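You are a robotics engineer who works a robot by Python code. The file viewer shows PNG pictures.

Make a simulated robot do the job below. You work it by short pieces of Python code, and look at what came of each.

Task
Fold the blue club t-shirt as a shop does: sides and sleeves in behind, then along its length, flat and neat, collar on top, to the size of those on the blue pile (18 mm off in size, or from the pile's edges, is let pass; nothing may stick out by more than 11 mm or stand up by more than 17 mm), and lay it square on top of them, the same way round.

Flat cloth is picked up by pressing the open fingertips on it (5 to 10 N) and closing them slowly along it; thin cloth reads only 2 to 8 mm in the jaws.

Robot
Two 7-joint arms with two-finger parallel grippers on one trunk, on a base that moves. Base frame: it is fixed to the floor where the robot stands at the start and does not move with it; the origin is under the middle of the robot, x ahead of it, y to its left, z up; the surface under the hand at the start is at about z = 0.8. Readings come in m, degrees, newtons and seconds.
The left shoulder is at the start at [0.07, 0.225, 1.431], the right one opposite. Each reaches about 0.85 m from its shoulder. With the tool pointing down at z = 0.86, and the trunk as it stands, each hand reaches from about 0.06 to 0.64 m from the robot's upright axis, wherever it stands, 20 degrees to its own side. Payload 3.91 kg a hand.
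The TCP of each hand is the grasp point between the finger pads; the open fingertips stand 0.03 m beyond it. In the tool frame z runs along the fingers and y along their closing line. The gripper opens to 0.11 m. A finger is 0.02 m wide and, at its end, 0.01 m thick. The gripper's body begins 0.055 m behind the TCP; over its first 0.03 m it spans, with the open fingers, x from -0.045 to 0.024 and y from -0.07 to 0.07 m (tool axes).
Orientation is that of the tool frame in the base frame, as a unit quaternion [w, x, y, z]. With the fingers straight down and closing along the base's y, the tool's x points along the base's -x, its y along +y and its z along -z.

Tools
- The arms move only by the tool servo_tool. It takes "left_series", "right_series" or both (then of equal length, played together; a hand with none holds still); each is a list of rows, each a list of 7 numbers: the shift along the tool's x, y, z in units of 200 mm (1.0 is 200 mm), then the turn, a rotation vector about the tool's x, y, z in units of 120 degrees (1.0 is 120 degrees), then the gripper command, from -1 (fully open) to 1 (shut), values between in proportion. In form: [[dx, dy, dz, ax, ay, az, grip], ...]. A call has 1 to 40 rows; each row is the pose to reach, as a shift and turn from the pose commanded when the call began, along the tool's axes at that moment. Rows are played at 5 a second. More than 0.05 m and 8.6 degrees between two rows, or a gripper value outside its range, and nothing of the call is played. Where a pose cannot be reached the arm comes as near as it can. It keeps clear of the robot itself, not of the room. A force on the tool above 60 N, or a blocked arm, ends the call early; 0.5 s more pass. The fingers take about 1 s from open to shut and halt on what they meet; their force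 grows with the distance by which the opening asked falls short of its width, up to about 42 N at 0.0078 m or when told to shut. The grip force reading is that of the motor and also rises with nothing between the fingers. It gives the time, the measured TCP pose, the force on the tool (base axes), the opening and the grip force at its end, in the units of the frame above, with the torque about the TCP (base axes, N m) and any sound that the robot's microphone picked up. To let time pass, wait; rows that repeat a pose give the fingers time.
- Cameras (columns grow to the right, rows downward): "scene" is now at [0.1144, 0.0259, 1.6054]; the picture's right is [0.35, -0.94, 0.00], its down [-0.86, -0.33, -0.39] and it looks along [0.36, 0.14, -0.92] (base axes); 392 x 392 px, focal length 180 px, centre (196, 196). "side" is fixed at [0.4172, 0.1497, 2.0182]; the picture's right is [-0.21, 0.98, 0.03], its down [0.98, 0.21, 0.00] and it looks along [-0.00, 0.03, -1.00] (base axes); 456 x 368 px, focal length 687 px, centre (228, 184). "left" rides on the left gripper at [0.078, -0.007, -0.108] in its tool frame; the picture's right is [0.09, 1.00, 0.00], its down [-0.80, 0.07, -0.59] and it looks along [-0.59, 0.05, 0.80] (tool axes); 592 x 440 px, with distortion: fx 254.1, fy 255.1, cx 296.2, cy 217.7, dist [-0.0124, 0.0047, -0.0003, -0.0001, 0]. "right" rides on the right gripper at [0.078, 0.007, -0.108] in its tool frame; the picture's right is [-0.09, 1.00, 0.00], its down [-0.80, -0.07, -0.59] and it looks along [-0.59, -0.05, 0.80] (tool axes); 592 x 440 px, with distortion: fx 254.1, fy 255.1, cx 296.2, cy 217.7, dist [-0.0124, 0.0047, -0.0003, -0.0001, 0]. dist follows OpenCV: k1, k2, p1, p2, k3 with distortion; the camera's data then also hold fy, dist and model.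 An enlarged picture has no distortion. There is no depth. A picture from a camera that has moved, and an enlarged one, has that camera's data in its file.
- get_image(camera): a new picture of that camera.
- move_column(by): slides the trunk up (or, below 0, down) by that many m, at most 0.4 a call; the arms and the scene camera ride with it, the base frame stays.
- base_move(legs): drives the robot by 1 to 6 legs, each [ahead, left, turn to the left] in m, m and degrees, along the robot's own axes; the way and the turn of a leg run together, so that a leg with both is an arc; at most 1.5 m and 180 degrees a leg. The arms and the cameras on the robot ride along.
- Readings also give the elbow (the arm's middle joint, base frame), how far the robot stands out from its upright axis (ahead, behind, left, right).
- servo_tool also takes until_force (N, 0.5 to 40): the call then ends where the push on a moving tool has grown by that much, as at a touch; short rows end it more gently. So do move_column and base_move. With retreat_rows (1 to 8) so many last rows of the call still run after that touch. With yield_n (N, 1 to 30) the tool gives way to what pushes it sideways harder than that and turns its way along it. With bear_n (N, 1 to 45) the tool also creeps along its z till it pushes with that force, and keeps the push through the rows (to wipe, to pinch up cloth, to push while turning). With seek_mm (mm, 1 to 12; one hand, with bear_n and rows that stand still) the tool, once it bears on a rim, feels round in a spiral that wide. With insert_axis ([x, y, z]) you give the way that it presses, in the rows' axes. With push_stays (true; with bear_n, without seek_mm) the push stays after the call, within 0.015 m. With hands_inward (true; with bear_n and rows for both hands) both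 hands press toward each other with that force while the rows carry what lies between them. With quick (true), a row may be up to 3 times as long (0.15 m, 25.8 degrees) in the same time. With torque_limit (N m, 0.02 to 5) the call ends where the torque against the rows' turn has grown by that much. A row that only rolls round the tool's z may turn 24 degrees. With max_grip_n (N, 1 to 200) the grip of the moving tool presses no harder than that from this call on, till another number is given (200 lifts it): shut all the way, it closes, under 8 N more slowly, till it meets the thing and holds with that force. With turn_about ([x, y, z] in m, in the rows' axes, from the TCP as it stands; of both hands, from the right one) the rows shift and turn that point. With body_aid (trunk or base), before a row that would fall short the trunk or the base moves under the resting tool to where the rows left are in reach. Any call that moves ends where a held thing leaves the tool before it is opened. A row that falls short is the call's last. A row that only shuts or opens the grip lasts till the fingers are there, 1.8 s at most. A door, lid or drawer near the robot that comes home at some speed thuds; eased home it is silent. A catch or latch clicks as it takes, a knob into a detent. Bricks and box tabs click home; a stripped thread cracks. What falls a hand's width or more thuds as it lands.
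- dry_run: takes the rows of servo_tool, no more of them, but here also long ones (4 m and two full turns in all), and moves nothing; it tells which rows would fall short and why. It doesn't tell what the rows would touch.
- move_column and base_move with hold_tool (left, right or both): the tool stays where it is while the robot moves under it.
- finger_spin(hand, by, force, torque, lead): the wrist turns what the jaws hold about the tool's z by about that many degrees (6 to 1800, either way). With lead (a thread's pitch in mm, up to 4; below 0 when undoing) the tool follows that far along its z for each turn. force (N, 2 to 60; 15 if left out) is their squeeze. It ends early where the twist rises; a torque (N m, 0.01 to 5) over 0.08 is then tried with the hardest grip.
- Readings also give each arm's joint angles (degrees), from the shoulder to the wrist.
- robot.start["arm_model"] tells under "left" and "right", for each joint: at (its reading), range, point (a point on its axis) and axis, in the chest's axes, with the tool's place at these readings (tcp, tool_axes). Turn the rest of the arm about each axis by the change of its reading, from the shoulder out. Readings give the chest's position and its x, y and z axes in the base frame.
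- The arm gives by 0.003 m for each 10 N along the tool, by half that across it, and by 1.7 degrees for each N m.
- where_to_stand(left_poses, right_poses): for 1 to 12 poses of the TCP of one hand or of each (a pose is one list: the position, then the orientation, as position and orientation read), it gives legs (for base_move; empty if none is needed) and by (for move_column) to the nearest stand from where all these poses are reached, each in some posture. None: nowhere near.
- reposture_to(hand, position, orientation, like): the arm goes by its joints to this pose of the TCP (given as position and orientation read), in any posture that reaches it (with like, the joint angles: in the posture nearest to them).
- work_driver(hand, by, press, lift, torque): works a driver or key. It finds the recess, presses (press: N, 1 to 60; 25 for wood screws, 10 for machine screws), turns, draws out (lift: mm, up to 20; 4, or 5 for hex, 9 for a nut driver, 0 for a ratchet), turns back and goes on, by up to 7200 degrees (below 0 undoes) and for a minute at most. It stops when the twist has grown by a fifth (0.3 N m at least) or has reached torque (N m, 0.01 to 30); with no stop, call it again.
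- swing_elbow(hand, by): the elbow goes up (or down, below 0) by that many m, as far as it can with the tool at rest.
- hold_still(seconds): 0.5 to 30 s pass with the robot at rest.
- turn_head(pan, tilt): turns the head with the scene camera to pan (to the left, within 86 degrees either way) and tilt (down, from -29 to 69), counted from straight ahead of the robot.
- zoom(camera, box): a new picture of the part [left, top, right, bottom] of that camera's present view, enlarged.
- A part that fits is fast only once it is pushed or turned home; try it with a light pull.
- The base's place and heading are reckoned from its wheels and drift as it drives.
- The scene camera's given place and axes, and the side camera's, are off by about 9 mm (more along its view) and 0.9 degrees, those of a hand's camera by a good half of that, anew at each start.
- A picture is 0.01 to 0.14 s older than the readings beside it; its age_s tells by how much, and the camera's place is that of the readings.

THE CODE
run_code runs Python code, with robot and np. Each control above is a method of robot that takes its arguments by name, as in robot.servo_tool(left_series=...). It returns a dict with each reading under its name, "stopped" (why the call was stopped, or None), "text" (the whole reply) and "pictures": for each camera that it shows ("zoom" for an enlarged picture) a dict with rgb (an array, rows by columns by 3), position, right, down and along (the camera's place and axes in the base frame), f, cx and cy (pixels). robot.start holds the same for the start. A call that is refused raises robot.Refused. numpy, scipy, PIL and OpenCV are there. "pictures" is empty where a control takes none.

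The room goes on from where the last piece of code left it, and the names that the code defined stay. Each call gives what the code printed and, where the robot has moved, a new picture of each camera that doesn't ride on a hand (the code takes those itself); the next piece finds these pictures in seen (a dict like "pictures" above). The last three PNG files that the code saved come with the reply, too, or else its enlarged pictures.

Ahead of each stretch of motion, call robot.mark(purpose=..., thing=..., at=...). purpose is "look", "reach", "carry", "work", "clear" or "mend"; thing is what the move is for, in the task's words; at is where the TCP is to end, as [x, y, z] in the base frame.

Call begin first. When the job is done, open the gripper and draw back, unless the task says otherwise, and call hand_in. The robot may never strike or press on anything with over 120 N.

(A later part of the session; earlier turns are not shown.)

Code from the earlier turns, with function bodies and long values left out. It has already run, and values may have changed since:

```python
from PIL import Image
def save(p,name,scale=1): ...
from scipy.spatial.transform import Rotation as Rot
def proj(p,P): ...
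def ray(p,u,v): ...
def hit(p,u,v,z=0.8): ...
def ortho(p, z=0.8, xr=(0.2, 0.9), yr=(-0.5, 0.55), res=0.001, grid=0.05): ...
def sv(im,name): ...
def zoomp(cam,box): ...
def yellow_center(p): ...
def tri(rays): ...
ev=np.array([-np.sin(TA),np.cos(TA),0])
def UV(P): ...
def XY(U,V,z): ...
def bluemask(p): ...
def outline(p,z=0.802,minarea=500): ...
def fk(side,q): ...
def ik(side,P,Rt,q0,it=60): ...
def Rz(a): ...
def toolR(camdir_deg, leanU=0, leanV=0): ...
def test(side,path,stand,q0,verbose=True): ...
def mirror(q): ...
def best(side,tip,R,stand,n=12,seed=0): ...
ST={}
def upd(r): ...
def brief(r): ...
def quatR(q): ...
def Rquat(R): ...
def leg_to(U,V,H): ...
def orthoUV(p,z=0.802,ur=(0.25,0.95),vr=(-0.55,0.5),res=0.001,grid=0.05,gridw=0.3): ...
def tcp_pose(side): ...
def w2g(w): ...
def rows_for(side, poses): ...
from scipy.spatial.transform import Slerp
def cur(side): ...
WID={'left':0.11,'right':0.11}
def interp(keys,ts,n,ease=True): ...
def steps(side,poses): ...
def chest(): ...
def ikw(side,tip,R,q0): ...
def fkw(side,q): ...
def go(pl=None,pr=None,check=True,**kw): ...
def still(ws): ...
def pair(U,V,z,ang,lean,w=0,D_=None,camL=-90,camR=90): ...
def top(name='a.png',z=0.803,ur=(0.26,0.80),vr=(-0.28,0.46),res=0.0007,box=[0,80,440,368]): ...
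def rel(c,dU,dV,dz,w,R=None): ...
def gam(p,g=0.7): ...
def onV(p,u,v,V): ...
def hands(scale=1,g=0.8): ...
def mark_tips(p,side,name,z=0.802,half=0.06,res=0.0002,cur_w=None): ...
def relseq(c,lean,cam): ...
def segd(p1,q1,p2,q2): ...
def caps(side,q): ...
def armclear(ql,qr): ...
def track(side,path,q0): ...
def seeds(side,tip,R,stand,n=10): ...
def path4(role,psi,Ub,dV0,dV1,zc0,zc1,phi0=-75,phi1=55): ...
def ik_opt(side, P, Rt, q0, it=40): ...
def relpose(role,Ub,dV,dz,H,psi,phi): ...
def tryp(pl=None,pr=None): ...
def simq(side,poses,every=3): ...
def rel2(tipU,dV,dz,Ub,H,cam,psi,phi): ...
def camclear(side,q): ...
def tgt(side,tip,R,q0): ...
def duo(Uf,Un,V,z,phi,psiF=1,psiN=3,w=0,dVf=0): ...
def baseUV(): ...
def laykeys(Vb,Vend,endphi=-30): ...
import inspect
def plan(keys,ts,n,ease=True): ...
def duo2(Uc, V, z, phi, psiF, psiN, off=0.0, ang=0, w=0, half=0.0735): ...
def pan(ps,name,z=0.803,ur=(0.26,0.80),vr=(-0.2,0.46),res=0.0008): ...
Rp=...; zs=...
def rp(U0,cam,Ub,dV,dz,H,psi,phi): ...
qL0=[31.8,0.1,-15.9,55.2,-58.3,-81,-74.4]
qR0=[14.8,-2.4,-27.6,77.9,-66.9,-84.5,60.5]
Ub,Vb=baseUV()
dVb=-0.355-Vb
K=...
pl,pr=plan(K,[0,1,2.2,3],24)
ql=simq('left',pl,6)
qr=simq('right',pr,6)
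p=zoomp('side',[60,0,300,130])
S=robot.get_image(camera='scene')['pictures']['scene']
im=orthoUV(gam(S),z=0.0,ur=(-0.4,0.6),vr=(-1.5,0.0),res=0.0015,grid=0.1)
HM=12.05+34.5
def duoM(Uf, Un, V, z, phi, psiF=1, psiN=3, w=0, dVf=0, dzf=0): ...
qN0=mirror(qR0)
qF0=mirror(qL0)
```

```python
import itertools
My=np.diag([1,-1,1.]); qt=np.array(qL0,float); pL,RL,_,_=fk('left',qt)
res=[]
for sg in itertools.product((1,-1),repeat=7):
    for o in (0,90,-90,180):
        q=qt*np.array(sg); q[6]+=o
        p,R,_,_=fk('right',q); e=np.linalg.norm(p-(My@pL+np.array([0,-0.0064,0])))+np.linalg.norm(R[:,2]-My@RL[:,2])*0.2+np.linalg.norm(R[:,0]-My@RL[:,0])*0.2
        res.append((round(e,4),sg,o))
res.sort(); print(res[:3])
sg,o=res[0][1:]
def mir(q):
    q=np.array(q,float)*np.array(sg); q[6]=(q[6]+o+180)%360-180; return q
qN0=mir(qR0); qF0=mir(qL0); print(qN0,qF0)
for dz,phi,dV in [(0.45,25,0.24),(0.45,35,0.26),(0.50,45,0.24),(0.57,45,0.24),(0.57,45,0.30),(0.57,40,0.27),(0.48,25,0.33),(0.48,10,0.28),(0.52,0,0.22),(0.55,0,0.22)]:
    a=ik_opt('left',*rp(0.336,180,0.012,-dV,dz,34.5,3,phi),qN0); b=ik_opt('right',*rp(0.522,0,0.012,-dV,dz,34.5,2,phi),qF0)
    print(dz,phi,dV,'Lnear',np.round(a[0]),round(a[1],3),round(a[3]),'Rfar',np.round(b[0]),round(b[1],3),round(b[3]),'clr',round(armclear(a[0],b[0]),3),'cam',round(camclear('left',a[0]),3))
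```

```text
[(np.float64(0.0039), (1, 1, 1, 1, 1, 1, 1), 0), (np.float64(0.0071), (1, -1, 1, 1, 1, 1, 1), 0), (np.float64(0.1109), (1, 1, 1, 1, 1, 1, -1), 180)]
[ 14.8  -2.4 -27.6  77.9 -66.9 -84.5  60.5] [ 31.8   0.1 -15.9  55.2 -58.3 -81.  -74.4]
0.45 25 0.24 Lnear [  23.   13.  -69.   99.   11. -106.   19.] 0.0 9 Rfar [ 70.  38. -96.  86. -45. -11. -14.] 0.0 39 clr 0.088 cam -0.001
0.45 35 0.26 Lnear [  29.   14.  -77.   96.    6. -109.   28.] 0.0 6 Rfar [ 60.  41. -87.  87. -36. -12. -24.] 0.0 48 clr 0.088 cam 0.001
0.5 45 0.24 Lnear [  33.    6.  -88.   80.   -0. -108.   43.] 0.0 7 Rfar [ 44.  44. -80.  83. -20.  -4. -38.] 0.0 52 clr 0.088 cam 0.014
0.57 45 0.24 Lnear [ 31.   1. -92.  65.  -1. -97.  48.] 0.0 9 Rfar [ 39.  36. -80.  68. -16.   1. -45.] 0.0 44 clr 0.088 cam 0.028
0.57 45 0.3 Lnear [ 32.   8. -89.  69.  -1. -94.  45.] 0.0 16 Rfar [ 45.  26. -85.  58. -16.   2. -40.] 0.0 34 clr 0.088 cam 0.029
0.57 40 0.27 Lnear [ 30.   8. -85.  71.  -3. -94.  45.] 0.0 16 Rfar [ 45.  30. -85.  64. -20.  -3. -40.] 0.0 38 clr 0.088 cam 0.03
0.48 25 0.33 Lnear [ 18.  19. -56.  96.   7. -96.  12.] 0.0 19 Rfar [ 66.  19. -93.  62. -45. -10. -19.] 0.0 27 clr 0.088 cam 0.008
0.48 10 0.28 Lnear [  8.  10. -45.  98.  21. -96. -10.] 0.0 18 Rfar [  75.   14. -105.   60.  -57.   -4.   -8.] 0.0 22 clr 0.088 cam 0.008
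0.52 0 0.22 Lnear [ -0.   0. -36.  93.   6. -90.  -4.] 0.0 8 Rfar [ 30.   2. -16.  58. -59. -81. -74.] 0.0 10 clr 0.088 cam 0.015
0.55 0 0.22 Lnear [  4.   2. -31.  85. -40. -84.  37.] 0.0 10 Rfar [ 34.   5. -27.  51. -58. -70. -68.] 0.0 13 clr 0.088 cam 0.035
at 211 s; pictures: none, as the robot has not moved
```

```python
def to_present(tip,R,Ub,Vb,H):
    x,y,h=ST['robot x, y, heading']; D=Rz(h-H)
    t=D@(tip-XY(Ub,Vb,0))+np.array([x,y,0]); return t,D@R
def repost(side,tip,R,like):
    P=tip-0.03*R[:,2]
    r=upd(robot.reposture_to(hand=side,position=[float(v) for v in P],orientation=[float(v) for v in Rquat(R)],like=[float(v) for v in like])); brief(r); return r
Ub,Vb=0.012,-0.715
(tn,Rn,_),(tf,Rf,_)=duoM(0.522,0.336,-0.50,0.975,30,2,3)
tn2,Rn2=to_present(tn,Rn,Ub,Vb,HM); tf2,Rf2=to_present(tf,Rf,Ub,Vb,HM)
qf,e1,e2=ikw('right',tf2,Rf2,[16,22,-25,90,-45,-45,-75]); qn,e3,e4=ikw('left',tn2,Rn2,[25,8,-72,92,0,-102,30])
print(UV(tf2),np.round(qf),e1,UV(tn2),np.round(qn),e3,'clear vs present left',armclear(ST['left_joint angles'],qf),'final',armclear(qn,qf),camclear('left',qn))
q0=np.array(ST['right_joint angles'])
for a in np.linspace(0,1,9):
    q=q0+(qf-q0)*a; p,R,pts=fkw('right',q); print(np.round(UV(p+0.03*R[:,2]),3),np.round(UV(pts[4]),2),round(armclear(ST['left_joint angles'],q),3))
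q0=np.array(ST['left_joint angles'])
for a in np.linspace(0,1,9):
    q=q0+(qn-q0)*a; p,R,pts=fkw('left',q); print(np.round(UV(p+0.03*R[:,2]),3),np.round(UV(pts[4]),2),round(armclear(q,qf),3))
```

```text
[ 0.4008 -0.4061  0.975 ] [ 17.  20. -16.  85. -66. -45. -61.] 1.1683620705910173e-05 [ 0.334  -0.2326  0.975 ] [  25.    9.  -74.   93.    1. -107.   32.] 2.75294923349899e-06 clear vs present left 0.11451217253176077 final 0.08820792520723407 0.006008587051184983
[ 0.349 -0.234  1.002] [ 0.34 -0.13  1.28] 0.059
[ 0.362 -0.148  1.005] [ 0.35 -0.13  1.3 ] 0.035
[ 0.385 -0.092  1.027] [ 0.36 -0.14  1.31] 0.014
[ 0.417 -0.074  1.053] [ 0.38 -0.18  1.32] -0.01
[ 0.45  -0.092  1.071] [ 0.38 -0.23  1.31] -0.046
[ 0.474 -0.144  1.072] [ 0.37 -0.29  1.29] -0.057
[ 0.479 -0.22   1.054] [ 0.35 -0.36  1.26] -0.022
[ 0.456 -0.311  1.019] [ 0.3  -0.43  1.22] 0.022
[ 0.401 -0.406  0.975] [ 0.24 -0.48  1.19] 0.115
[ 0.498 -0.236  1.003] [ 0.54 -0.1   1.24] 0.115
[ 0.495 -0.257  0.993] [ 0.51 -0.13  1.23] 0.089
[ 0.487 -0.273  0.987] [ 0.48 -0.15  1.22] 0.069
[ 0.474 -0.282  0.982] [ 0.44 -0.16  1.2 ] 0.053
[ 0.456 -0.284  0.979] [ 0.4  -0.18  1.19] 0.042
[ 0.432 -0.28   0.978] [ 0.36 -0.19  1.18] 0.038
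[ 0.404 -0.27   0.977] [ 0.33 -0.19  1.18] 0.045
[ 0.371 -0.254  0.976] [ 0.29 -0.19  1.17] 0.065
[ 0.334 -0.233  0.975] [ 0.25 -0.19  1.16] 0.088
at 211 s; pictures: none, as the robot has not moved
```

```python
cl,cr=cur('left'),cur('right')
def mid(a,b,f,off=(0,0,0)):
    R=Slerp([0,1],Rot.from_matrix(np.array([a[1],b[1]])))(f).as_matrix()
    return (a[0]+(b[0]-a[0])*f+XY(*off),R,a[2]+(b[2]-a[2])*f)
el,er=(tn2,Rn2,0.06),(tf2,Rf2,0.06)
pr=interp([cr,mid(cr,er,0.45,(-0.02,-0.04,0.01)),er,er],[0,0.4,0.85,1],24)
pl=interp([cl,mid(cl,el,0.3,(0.01,0.03,0)),el],[0,0.45,1],24)
tryp(pl,pr)
ql=simq('left',pl,4); qr=simq('right',pr,4); print([round(armclear(a,b),3) for a,b in zip(ql,qr)][::2])
```

```text
L steps [0.015 6.501]
R steps [0.016 6.128]
every row is in reach
l 4 [ 22.  21. -24.  91. -77. -54. -34.] 0.0
l 8 [ 15.  21. -24.  99. -69. -61. -26.] 0.0
l 12 [  9.  23. -30. 107. -52. -71. -19.] 0.0
l 16 [ 15.  26. -52. 109. -25. -84.  -1.] 0.0
l 20 [ 22.  18. -68. 102. -10. -99.  21.] 0.0
l 24 [  24.    9.  -73.   93.   -2. -107.   35.] 0.0001
r 4 [  92.   -0. -125.   99.  -70.  -23.  140.] 0.0
r 8 [  99.   11. -135.  108.  -50.  -30.  109.] 0.0
r 12 [ 103.   20. -145.  109.  -27.  -29.   71.] 0.0
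r 16 [  99.   29. -145.  101.  -13.  -17.   31.] 0.0
r 20 [  97.   30. -145.   93.   -9.   -2.    7.] 0.0001
r 24 [  97.   30. -145.   93.   -9.   -2.    7.] 0.0
[np.float64(0.059), np.float64(0.066), np.float64(0.078), np.float64(0.088), np.float64(0.096), np.float64(0.101), np.float64(0.102), np.float64(0.103), np.float64(0.104), np.float64(0.103), np.float64(0.099), np.float64(0.091)]
at 211 s; pictures: scene, side
```

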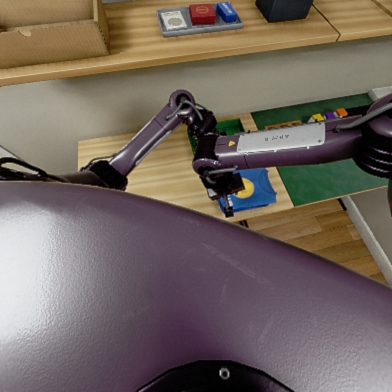

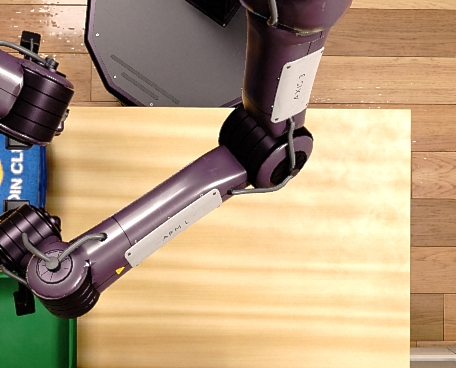

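```python
print(ST['time_s'], UV(cur('left')[0]), UV(cur('right')[0]))
robot.mark(purpose='mend',thing='blue club t-shirt: reach for its shoulders to re-fold the far side and the length',at=[float(x) for x in XY(0.336,-0.46,0.89)])
r=go(pl,pr)
print(UV(np.array(ST['left_elbow'])),UV(np.array(ST['right_elbow'])),ST['stands out'])
Lp,Rp=hands(1.2)
```

```text
211.1 [ 0.5014 -0.2358  1.0005] [ 0.3538 -0.2346  1.0003]
t 216.8 stopped None
l tipUV [ 0.3334 -0.2328  0.9753] F [-1.5, -2.0, 0.9] w 0.0595 gf 0.2 q [23.0, 8.2, -70.4, 93.6, -8.6, -107.8, 38.8]
r tipUV [ 0.4002 -0.4061  0.9743] F [-0.1, -0.5, 0.2] w 0.0595 gf 0.1 q [83.6, 41.0, -122.9, 92.5, -22.7, -5.0, -6.9]
base [0.0181, -0.0037, -22.4] chest [0.0235, -0.0065, 1.44]
[0.3177 0.0896 1.167 ] [ 0.038  -0.5163  1.403 ] [0.58, 0.26, 0.31, 0.49]
at 217 s; pictures: scene, side, l.png, r.png
```

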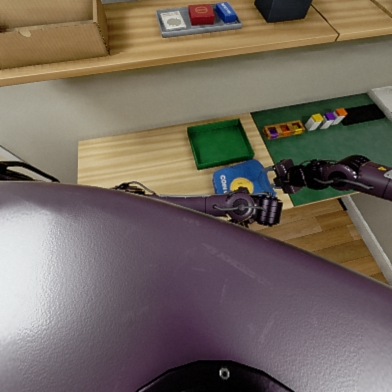

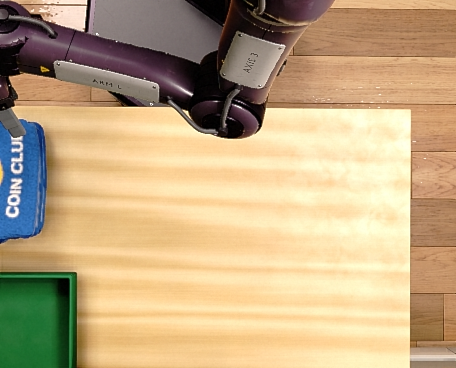

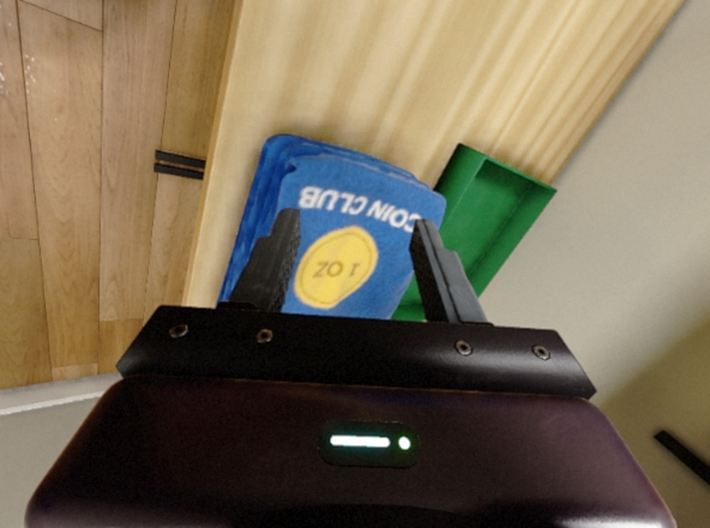

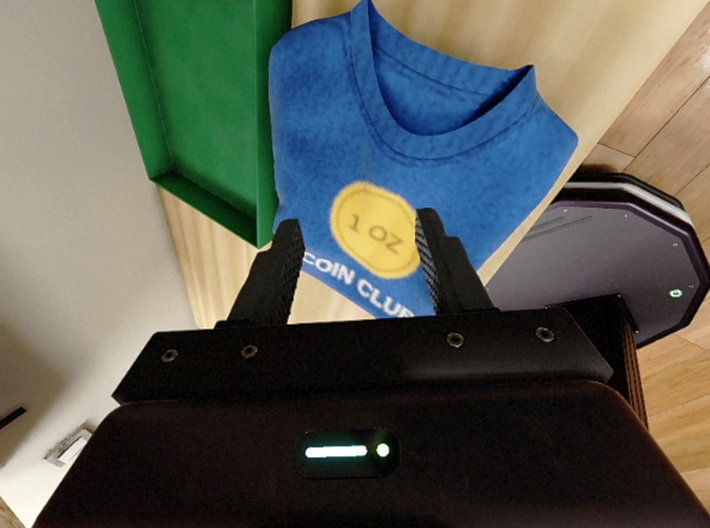

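```python
A2R=zoomp('right',[200,0,500,280]); A2L=zoomp('left',[160,90,400,290]); A2S=zoomp('scene',[200,140,300,230]); A2T=zoomp('side',[0,100,120,260])
ims=[np.asarray(orthoUV(gam(p),z=0.875,ur=(0.30,0.58),vr=(-0.51,-0.19),res=0.0006,grid=0.02)) for p in (A2R,A2L,A2S)]
Image.fromarray(np.hstack(ims).astype(np.uint8)).save('o.png')
r=upd(robot.swing_elbow(hand='right',by=-0.17)); brief(r)
l1=leg_to(0.012,-0.36,(-22.4+HM)/2)
x,y,h=ST['robot x, y, heading']; H1=(-22.4+HM)/2
d=Rz(-H1)@(XY(0.012,-0.715,0)-XY(0.012,-0.36,0)); th=HM-H1; b=Rz(-th/2)@d/np.sinc(np.radians(th)/2/np.pi)
l2=[float(b[0]),float(b[1]),float(th)]
print(l1,l2,UV(np.array(ST['right_elbow'])))
r=upd(robot.base_move(legs=[l1,l2])); brief(r); print(baseUV(),UV(np.array(ST['right_elbow'])))
Lp,Rp=hands(1.6)
```

```text
t 219.1 stopped None
l tipUV [ 0.3334 -0.2326  0.9754] F [-2.0, -0.8, -0.1] w 0.0595 gf 0.0 q [23.0, 8.2, -70.4, 93.6, -8.7, -107.8, 38.7]
r tipUV [ 0.4001 -0.4057  0.9745] F [0.3, -0.6, -0.4] w 0.0595 gf 0.0 q [29.9, 36.9, -43.1, 87.7, -56.4, -27.8, -43.6]
base [0.0181, -0.0037, -22.4] chest [0.0231, -0.006, 1.4396]
[0.10115199330564591, -0.3434269209336974, 34.474999999999994] [-0.10695233709409083, -0.3441776596165669, 34.474999999999994] [-0.0344 -0.4487  1.232 ]
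t 224.3 stopped None
l tipUV [ 0.3411 -0.512   0.9755] F [0.0, -3.4, -0.6] w 0.0595 gf 0.0 q [23.0, 8.1, -70.4, 93.6, -8.7, -107.8, 38.7]
r tipUV [ 0.5268 -0.5118  0.9745] F [-0.3, -0.3, 0.1] w 0.0595 gf 0.1 q [29.9, 37.0, -43.3, 87.8, -56.3, -27.7, -43.4]
base [0.1686, -0.7068, 46.6] chest [0.1727, -0.7032, 1.4396]
[ 0.0173 -0.7264] [ 0.4104 -0.9322  1.232 ]
at 224 s; pictures: scene, side, o.png, l.png, r.png
```

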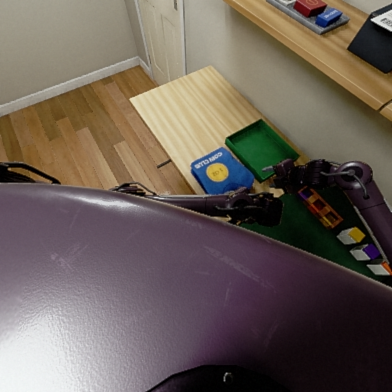

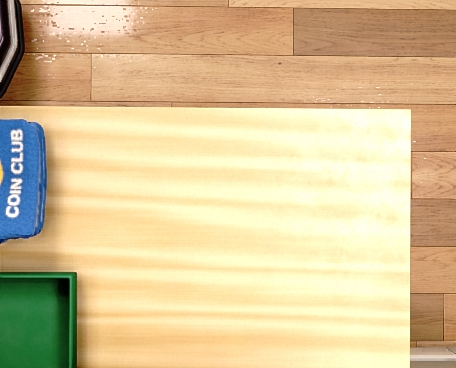

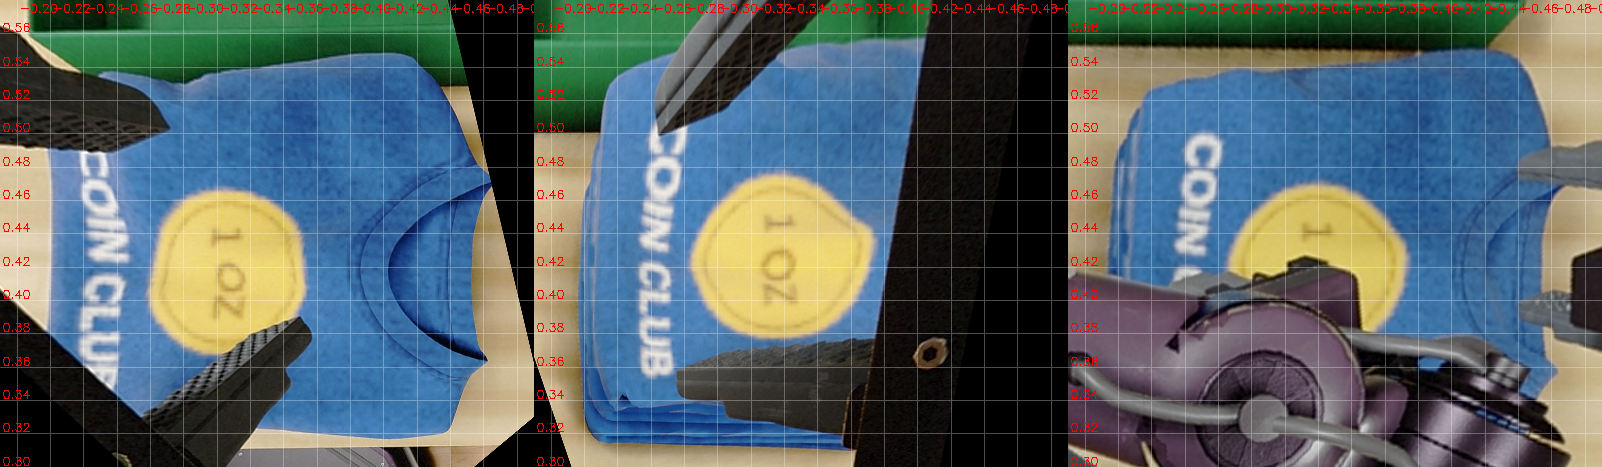

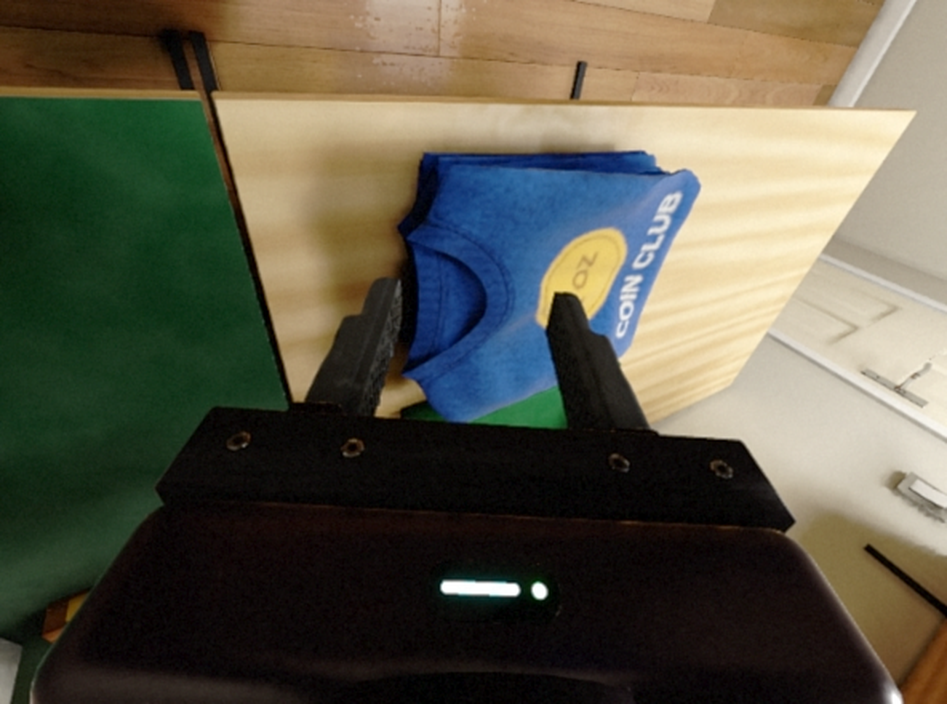

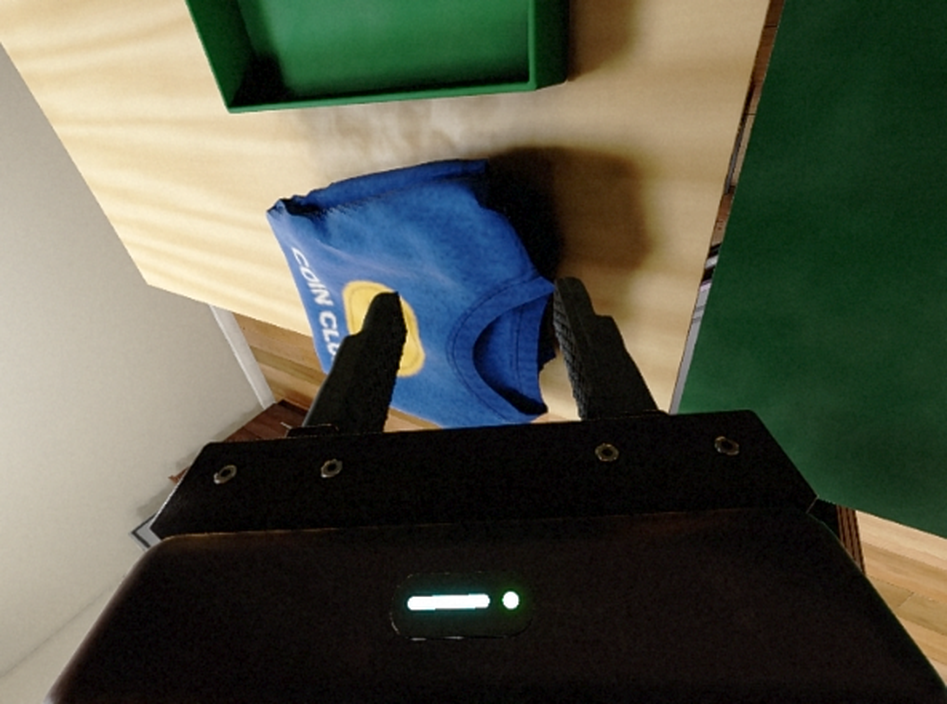

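```python
zl=zoomp('left',[210,70,450,270]); zr=zoomp('right',[160,80,400,280])
save(gam(zl,0.55),'l.png',1.9); save(gam(zr,0.5),'r.png',1.9)
zs=zoomp('scene',[180,135,280,215])
ims=[np.asarray(orthoUV(gam(p,0.6),z=0.868,ur=(0.29,0.57),vr=(-0.51,-0.19),res=0.0006,grid=0.02)) for p in (zl,zr,zs)]
Image.fromarray(np.hstack(ims).astype(np.uint8)).save('o.png')
print(UV(np.array(zl['position'])),UV(np.array(zr['position'])))
s=1.6
for nm,(a,b) in {'near tip':((398,228),(548,411)),'far tip':((403,374),(555,285))}.items():
    P,e=tri([ray(Lp,a[0]/s,a[1]/s),ray(Rp,b[0]/s,b[1]/s)]); print(nm,UV(P),np.round(e,4))
print('table edge',UV(hit(Lp,215/s,98/s,0.8)),UV(hit(Lp,800/s,111/s,0.8)),'tray',UV(hit(Rp,230/s,110/s,0.86)),UV(hit(Rp,533/s,88/s,0.86)))
```

```text
[ 0.2569 -0.5848  1.0887] [ 0.5998 -0.5891  1.0928]
near tip [ 0.3624 -0.499   0.8612] [0.0007 0.0007]
far tip [ 0.4794 -0.503   0.8663] [0.001 0.001]
table edge [ 0.3031 -0.5784  0.8   ] [0.3132 0.0391 0.8   ] tray [ 0.5902 -0.2155  0.86  ] [ 0.5877 -0.4878  0.86  ]
at 224 s; pictures: l.png, r.png, o.png
```

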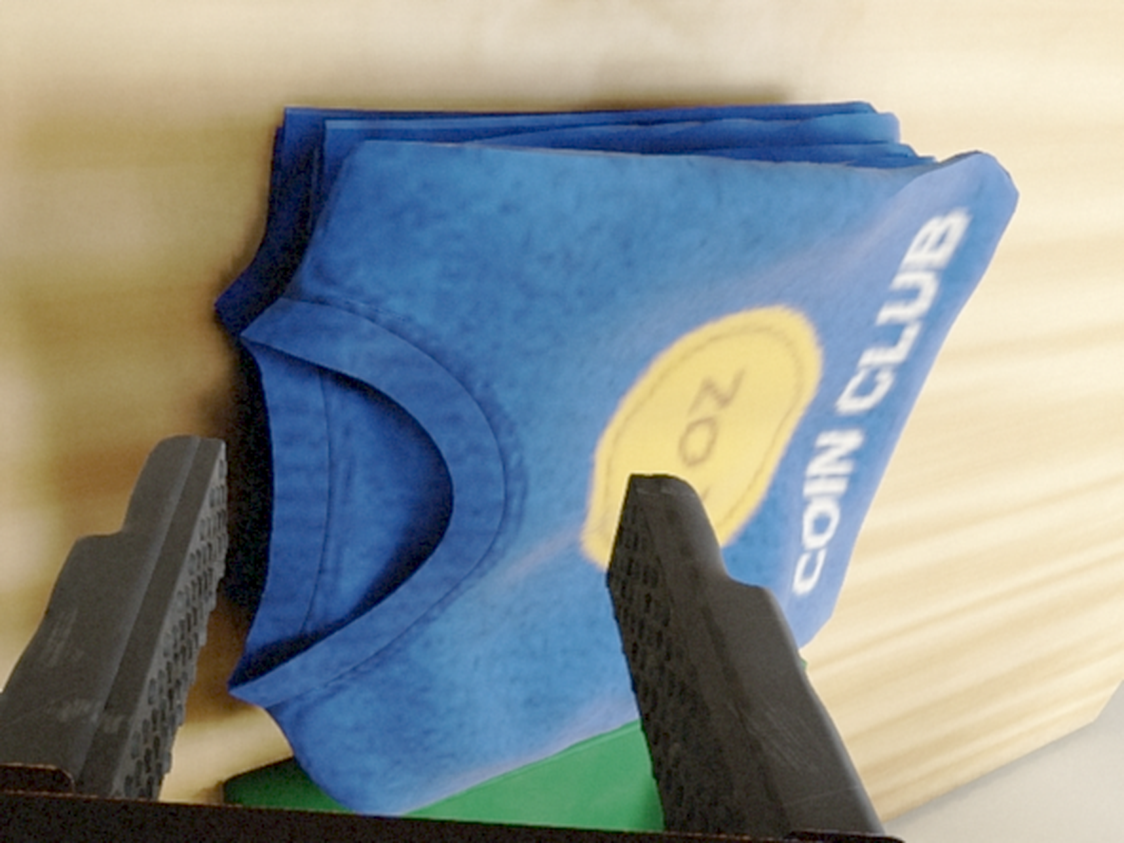

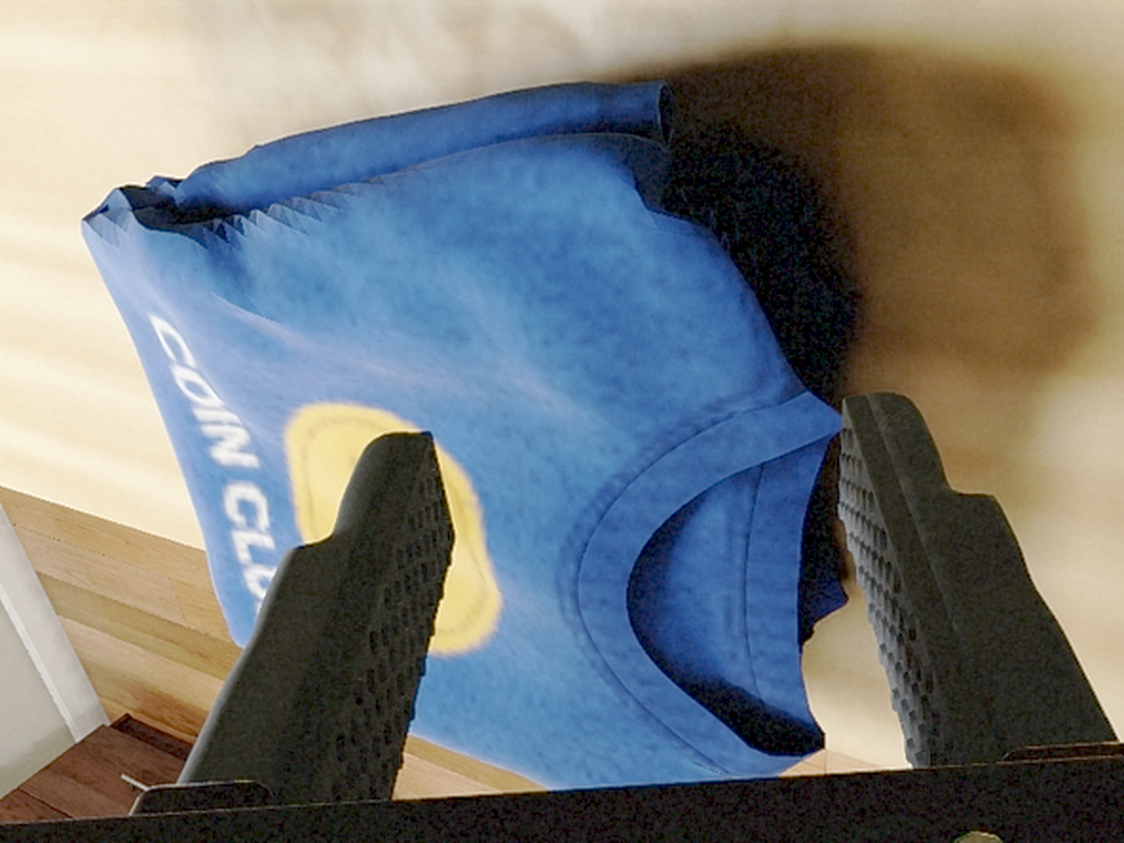

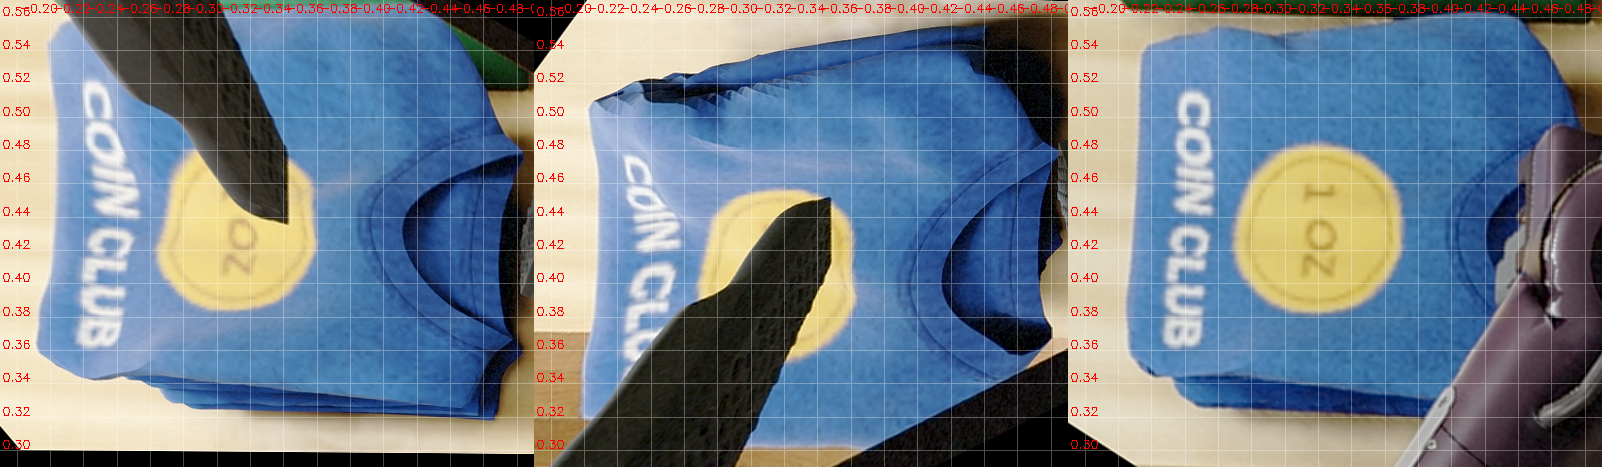

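```python
robot.mark(purpose='mend',thing='blue club t-shirt: take it by the fold end back to the table to re-fold it',at=[float(x) for x in XY(0.362,-0.245,0.897)])
r=upd(robot.base_move(legs=[leg_to(0.017,-0.475,HM)])); brief(r); print(baseUV())
K=[duoM(0.499,0.362,-0.245,0.935,3,2,4,w=0.04)]
pl,pr=plan(K,[0,1],7)
if tryp(pl,pr):
    r=go(pl,pr)
    Lp,Rp=hands(1.6)
    ims=[np.asarray(orthoUV(gam(p,0.7),z=0.88,ur=(0.30,0.56),vr=(-0.36,-0.16),res=0.0004,grid=0.02)) for p in (Lp,Rp)]
    Image.fromarray(np.hstack(ims).astype(np.uint8)).save('o.png')
```

```text
t 226.7 stopped None
l tipUV [ 0.3434 -0.2544  0.9751] F [-2.8, -1.1, 0.0] w 0.0595 gf 0.1 q [23.0, 8.1, -70.4, 93.6, -8.7, -107.9, 38.7]
r tipUV [ 0.5293 -0.255   0.9744] F [0.3, -1.3, -0.1] w 0.0595 gf 0.0 q [29.9, 37.0, -43.2, 87.8, -56.3, -27.7, -43.4]
base [0.1147, -0.4573, 46.5] chest [0.1205, -0.4493, 1.4396]
[ 0.0167 -0.4712]
L steps [0.008 4.26 ]
R steps [0.009 4.314]
every row is in reach
t 228.9 stopped None
l tipUV [ 0.3618 -0.246   0.9353] F [-0.4, -1.4, -0.2] w 0.0394 gf 0.1 q [4.1, 0.8, -36.9, 92.9, -12.7, -91.5, 15.1]
r tipUV [ 0.499  -0.2455  0.9354] F [-0.5, -0.3, 1.4] w 0.0394 gf 0.0 q [45.4, 16.3, -54.1, 63.6, -79.1, -46.5, -28.5]
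base [0.1147, -0.4574, 46.5] chest [0.1203, -0.4502, 1.4396]
at 229 s; pictures: scene, side, l.png, r.png, o.png
```

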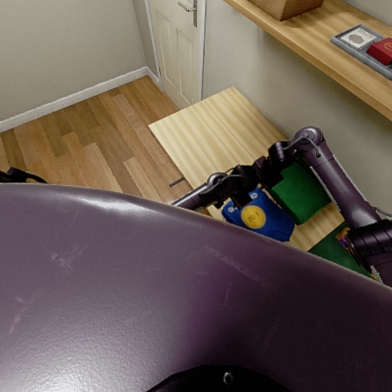

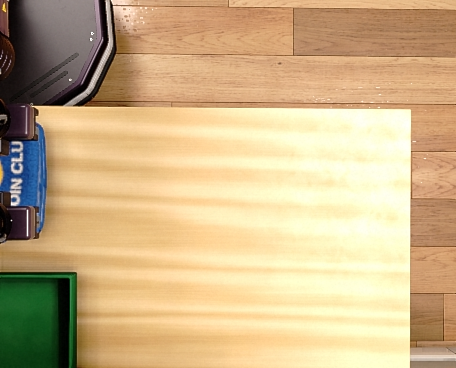

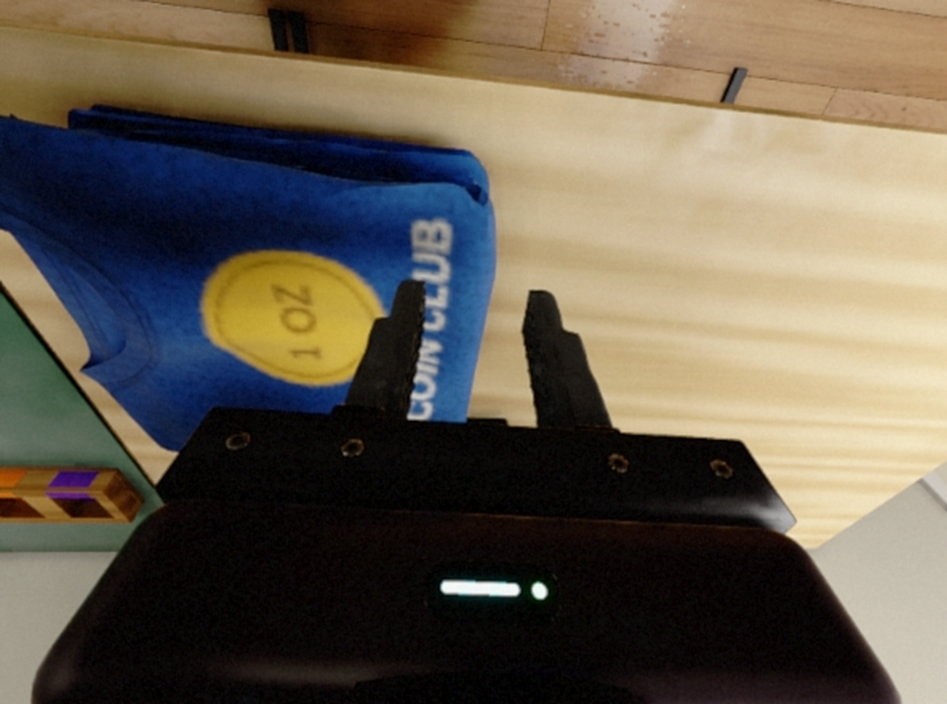

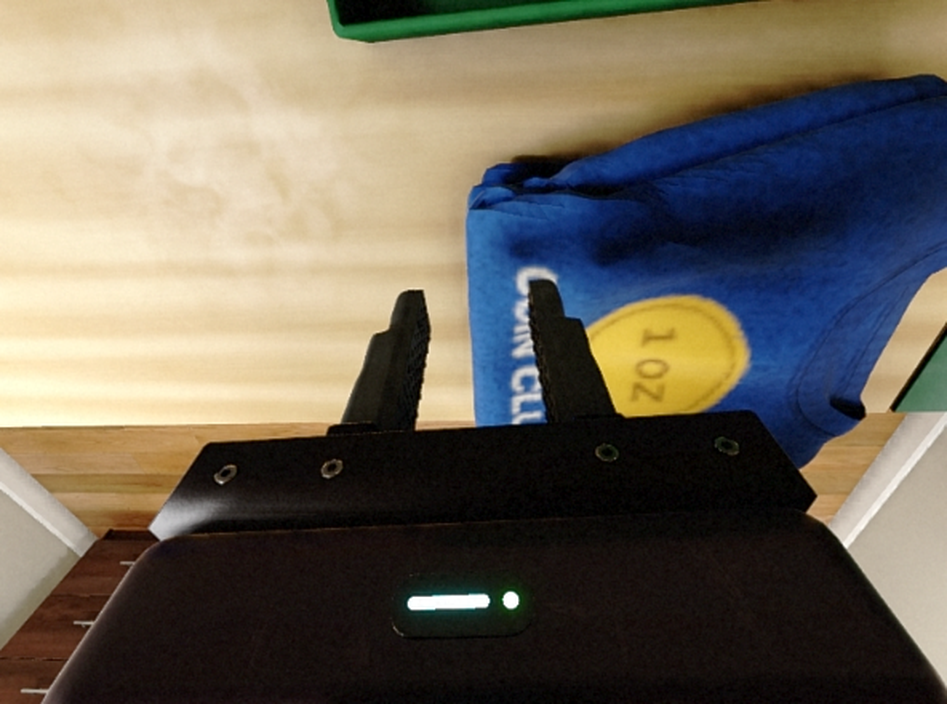

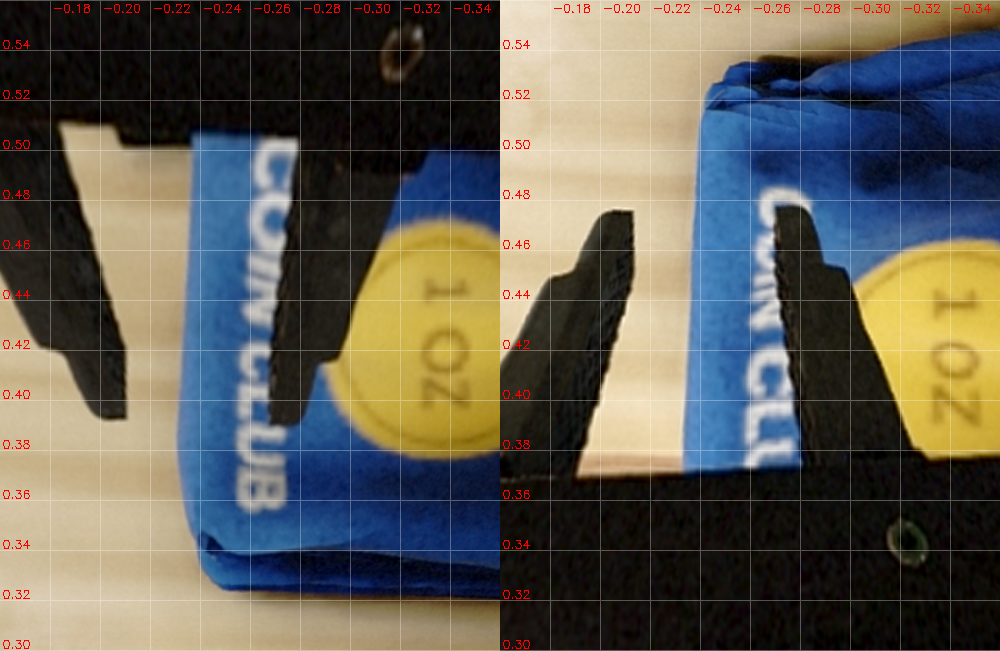

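```python
K=[duoM(0.499,0.364,-0.243,0.880,-4,2,4,w=0.04,dVf=-0.007,dzf=0.003)]
pl,pr=plan(K,[0,1],5)
if tryp(pl,pr):
    r=go(pl,pr)
    ws=[0.04]*4+list(np.linspace(0.04,0,9)[1:])+[0,0]
    sh=[0]*4+list(np.linspace(0,0.007,9)[1:])+[0.007]*2
    def prow(side,ws,sh):
        R=tcp_pose(side)[1]; y=R[:,1]*np.sign(-R[:,1]@ev)   # along the closing line, toward -V
        return [[0,float((R.T@(y*d))[1]/0.2),0,0,0,0,w2g(w)] for w,d in zip(ws,sh)]
    r=upd(robot.servo_tool(left_series=prow('left',ws,sh),right_series=prow('right',ws,sh),bear_n=5)); WID['left']=WID['right']=0.0
    brief(r); print(r['text'][:400])
    Lp,Rp=hands(1.6)
```

```text
L steps [0.012 1.546]
R steps [0.011 1.523]
every row is in reach
t 230.4 stopped None
l tipUV [ 0.364  -0.2435  0.8797] F [-2.4, -1.2, -0.7] w 0.0394 gf 0.0 q [2.2, -3.8, -27.6, 82.7, -15.6, -82.5, 8.9]
r tipUV [ 0.4993 -0.2502  0.8829] F [0.6, 0.1, 2.5] w 0.0394 gf 0.1 q [47.5, 8.8, -59.6, 46.5, -72.2, -47.1, -36.1]
base [0.1147, -0.4574, 46.5] chest [0.1202, -0.4497, 1.4396]
t 244.7 stopped None
l tipUV [ 0.3648 -0.2503  0.8709] F [-0.9, 0.9, 5.2] w 0.0075 gf 13.9 q [2.7, -3.9, -28.7, 80.6, -14.8, -81.0, 9.4]
r tipUV [ 0.4985 -0.2573  0.8733] F [-0.7, 1.2, 4.9] w 0.0051 gf 4.9 q [46.5, 9.7, -60.3, 46.9, -70.5, -46.4, -37.1]
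base [0.1147, -0.4574, 46.5] chest [0.1193, -0.4502, 1.4397]
time_s: 244.7
left_position: [0.4066, -0.1669, 0.9008]
left_orientation: [0.037, -0.107, 0.993, -0.033]
left_ft_force: [-0.9, 0.9, 5.2]
left_mean force: [-0.94, 0.81, 5.19]
left_moment: [-0.03, 0.02, -0.08]
left_gripper_width: 0.0075
left_grasp_force: 13.9
left_joint angles: [2.7, -3.9, -28.7, 80.6, -14.8, -81.0, 9.4]
left_elbow: [0.045, -0.246, 1.142]
right_position: [0.5397, -0.1458, 0.9032]
rig
at 246 s; pictures: scene, side, l.png, r.png
```

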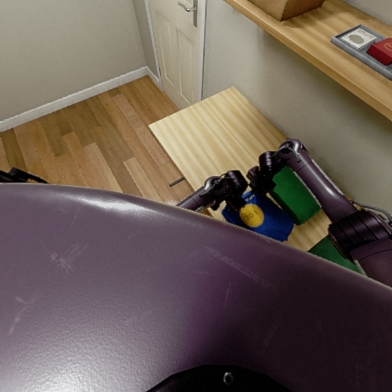

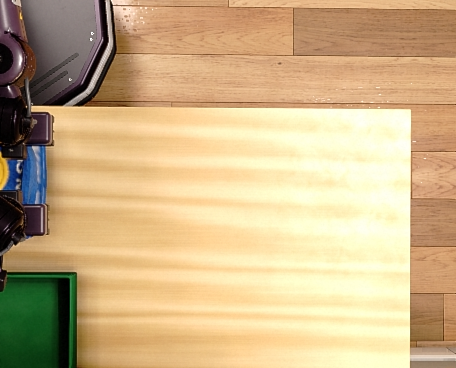

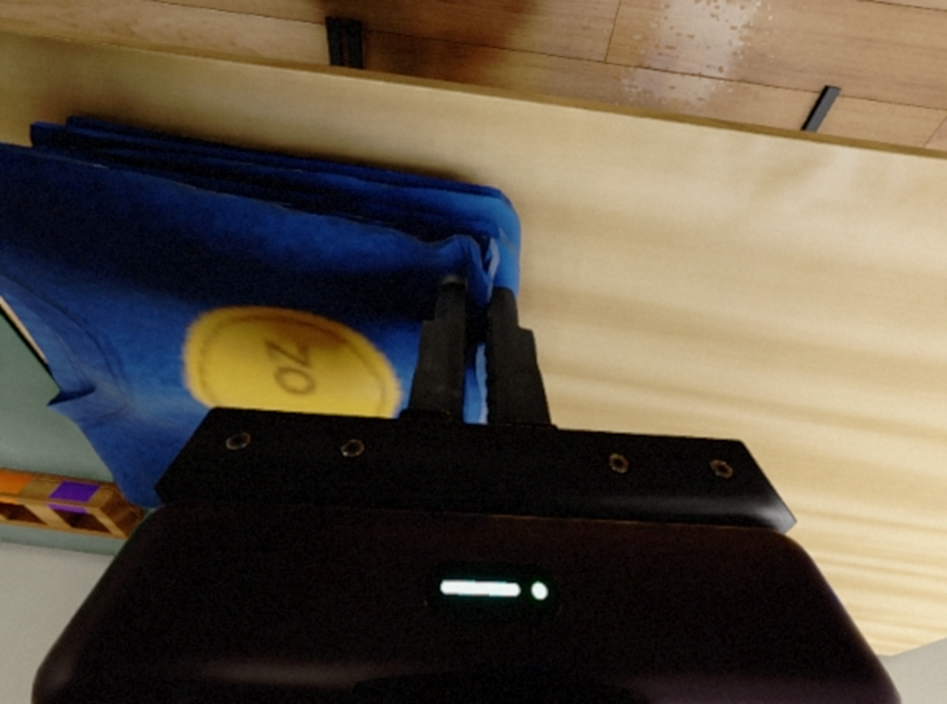

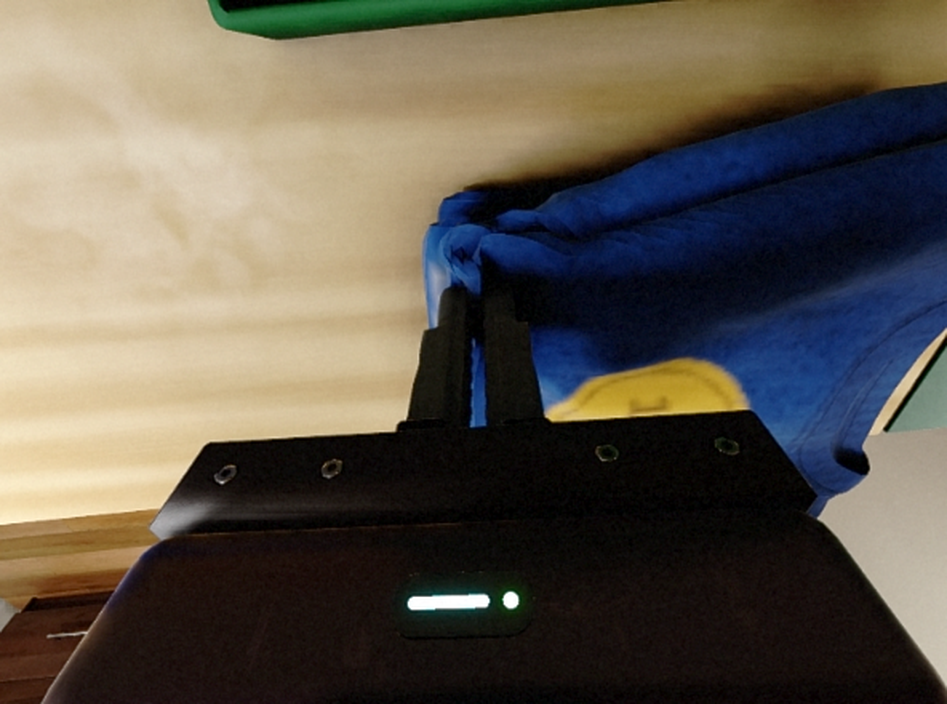

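```python
K=[duoM(0.4985,0.3645,-0.248,0.90,0,2,4,dVf=-0.006,dzf=0.002),duoM(0.4985,0.3645,-0.215,0.97,16,3,5,dVf=-0.003),duoM(0.4985,0.3645,-0.16,1.05,30,4,7),duoM(0.4985,0.3645,-0.10,1.125,42,5,9)]
pl,pr=plan(K,[0,0.5,1.4,2.4,3.4],20)
ok=tryp(pl,pr)
ql=simq('left',pl,4); qr=simq('right',pr,4); print([round(armclear(a,b),3) for a,b in zip(ql,qr)][::2],[round(camclear('left',a),3) for a in ql][::2])
```

```text
L steps [0.018 3.365]
R steps [0.018 3.365]
every row is in reach
l 4 [  4.  -1. -35.  87. -12. -86.  13.] 0.0
l 8 [ 12.   8. -48.  95.  -9. -96.  21.] 0.0
l 12 [  20.   13.  -53.  102.  -10. -105.   24.] 0.0
l 16 [  26.   18.  -55.  108.  -12. -111.   25.] 0.0
l 20 [  35.   25.  -63.  111.    0. -113.   16.] 0.0012
r 4 [ 45.  15. -57.  58. -74. -46. -33.] 0.0
r 8 [ 42.  22. -52.  75. -71. -42. -31.] 0.0
r 12 [ 42.  23. -48.  83. -67. -40. -31.] 0.0
r 16 [ 43.  22. -45.  86. -63. -38. -31.] 0.0
r 20 [ 45.  20. -44.  87. -59. -37. -32.] 0.0
[np.float64(0.038), np.float64(0.038), np.float64(0.039), np.float64(0.039), np.float64(0.039), np.float64(0.039), np.float64(0.04), np.float64(0.041), np.float64(0.042), np.float64(0.043)] [np.float64(0.027), np.float64(0.024), np.float64(0.019), np.float64(0.014), np.float64(0.01), np.float64(0.005), np.float64(0.002), np.float64(-0.004), np.float64(-0.009), np.float64(-0.013)]
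at 246 s; pictures: scene, side
```

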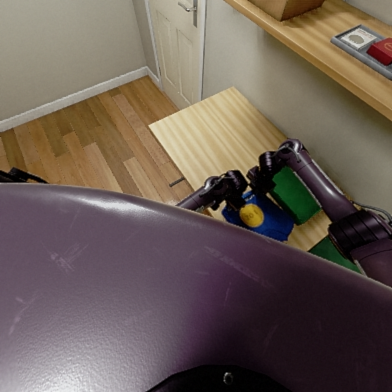

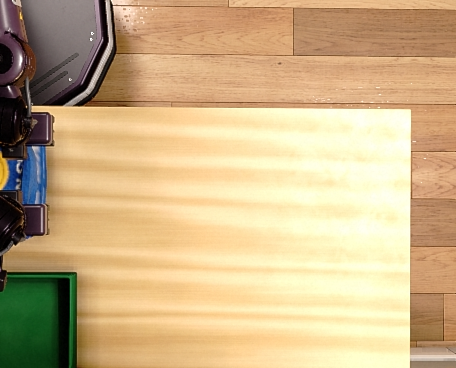

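```python
K=[duoM(0.4985,0.3645,-0.248,0.90,0,2,4,dVf=-0.006,dzf=0.002),duoM(0.4985,0.3645,-0.205,0.97,14,3,5,dVf=-0.003),duoM(0.4985,0.3645,-0.12,1.045,26,5,8),duoM(0.4985,0.3645,-0.015,1.078,34,7,11)]
pl,pr=plan(K,[0,0.5,1.4,2.5,3.6],22)
ok=tryp(pl,pr)
ql=simq('left',pl,11); qr=simq('right',pr,11); cc=min(camclear('left',a) for a in ql); print(min(armclear(a,b) for a,b in zip(ql,qr)),cc)
if ok and cc>-0.004:
    r=go(pl,pr)
    r=upd(robot.base_move(legs=[leg_to(0.017,-0.125,HM)])); brief(r); print(baseUV())
    Lp,Rp=hands(1.6)
```

```text
L steps [0.019 2.839]
R steps [0.019 2.839]
every row is in reach
l 11 [  14.   11.  -45.  101.  -11. -100.   19.] 0.0
l 22 [ 20.  25. -37. 106. -15. -96.  12.] 0.0001
r 11 [ 46.  18. -51.  74. -71. -43. -30.] 0.0
r 22 [ 56.   2. -53.  57. -52. -39. -40.] 0.0001
0.03787543348243247 0.0028492242163137838
t 254.5 stopped None
l tipUV [ 0.3648 -0.0168  1.0772] F [-1.7, -2.7, -1.6] w 0.0071 gf 10.9 q [102.2, 18.2, -127.1, 101.3, -72.6, -26.4, 136.3]
r tipUV [ 0.5002 -0.0152  1.0765] F [0.5, -1.5, 0.2] w 0.0034 gf 42.1 q [55.2, 3.7, -53.0, 59.6, -52.3, -39.1, -38.5]
base [0.1147, -0.4574, 46.5] chest [0.1207, -0.4479, 1.4396]
t 257.7 stopped None
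l tipUV [0.3729 0.3269 1.0765] F [-1.4, 0.3, 0.1] w 0.0071 gf 11.3 q [102.2, 18.2, -127.1, 101.3, -72.6, -26.5, 136.3]
r tipUV [0.5082 0.3274 1.076 ] F [1.0, 0.1, 1.3] w 0.0034 gf 42.0 q [55.2, 3.7, -53.0, 59.6, -52.3, -39.1, -38.5]
base [0.0499, -0.1122, 46.0] chest [0.0531, -0.1077, 1.4396]
[ 0.0254 -0.1201]
at 259 s; pictures: scene, side, l.png, r.png
```

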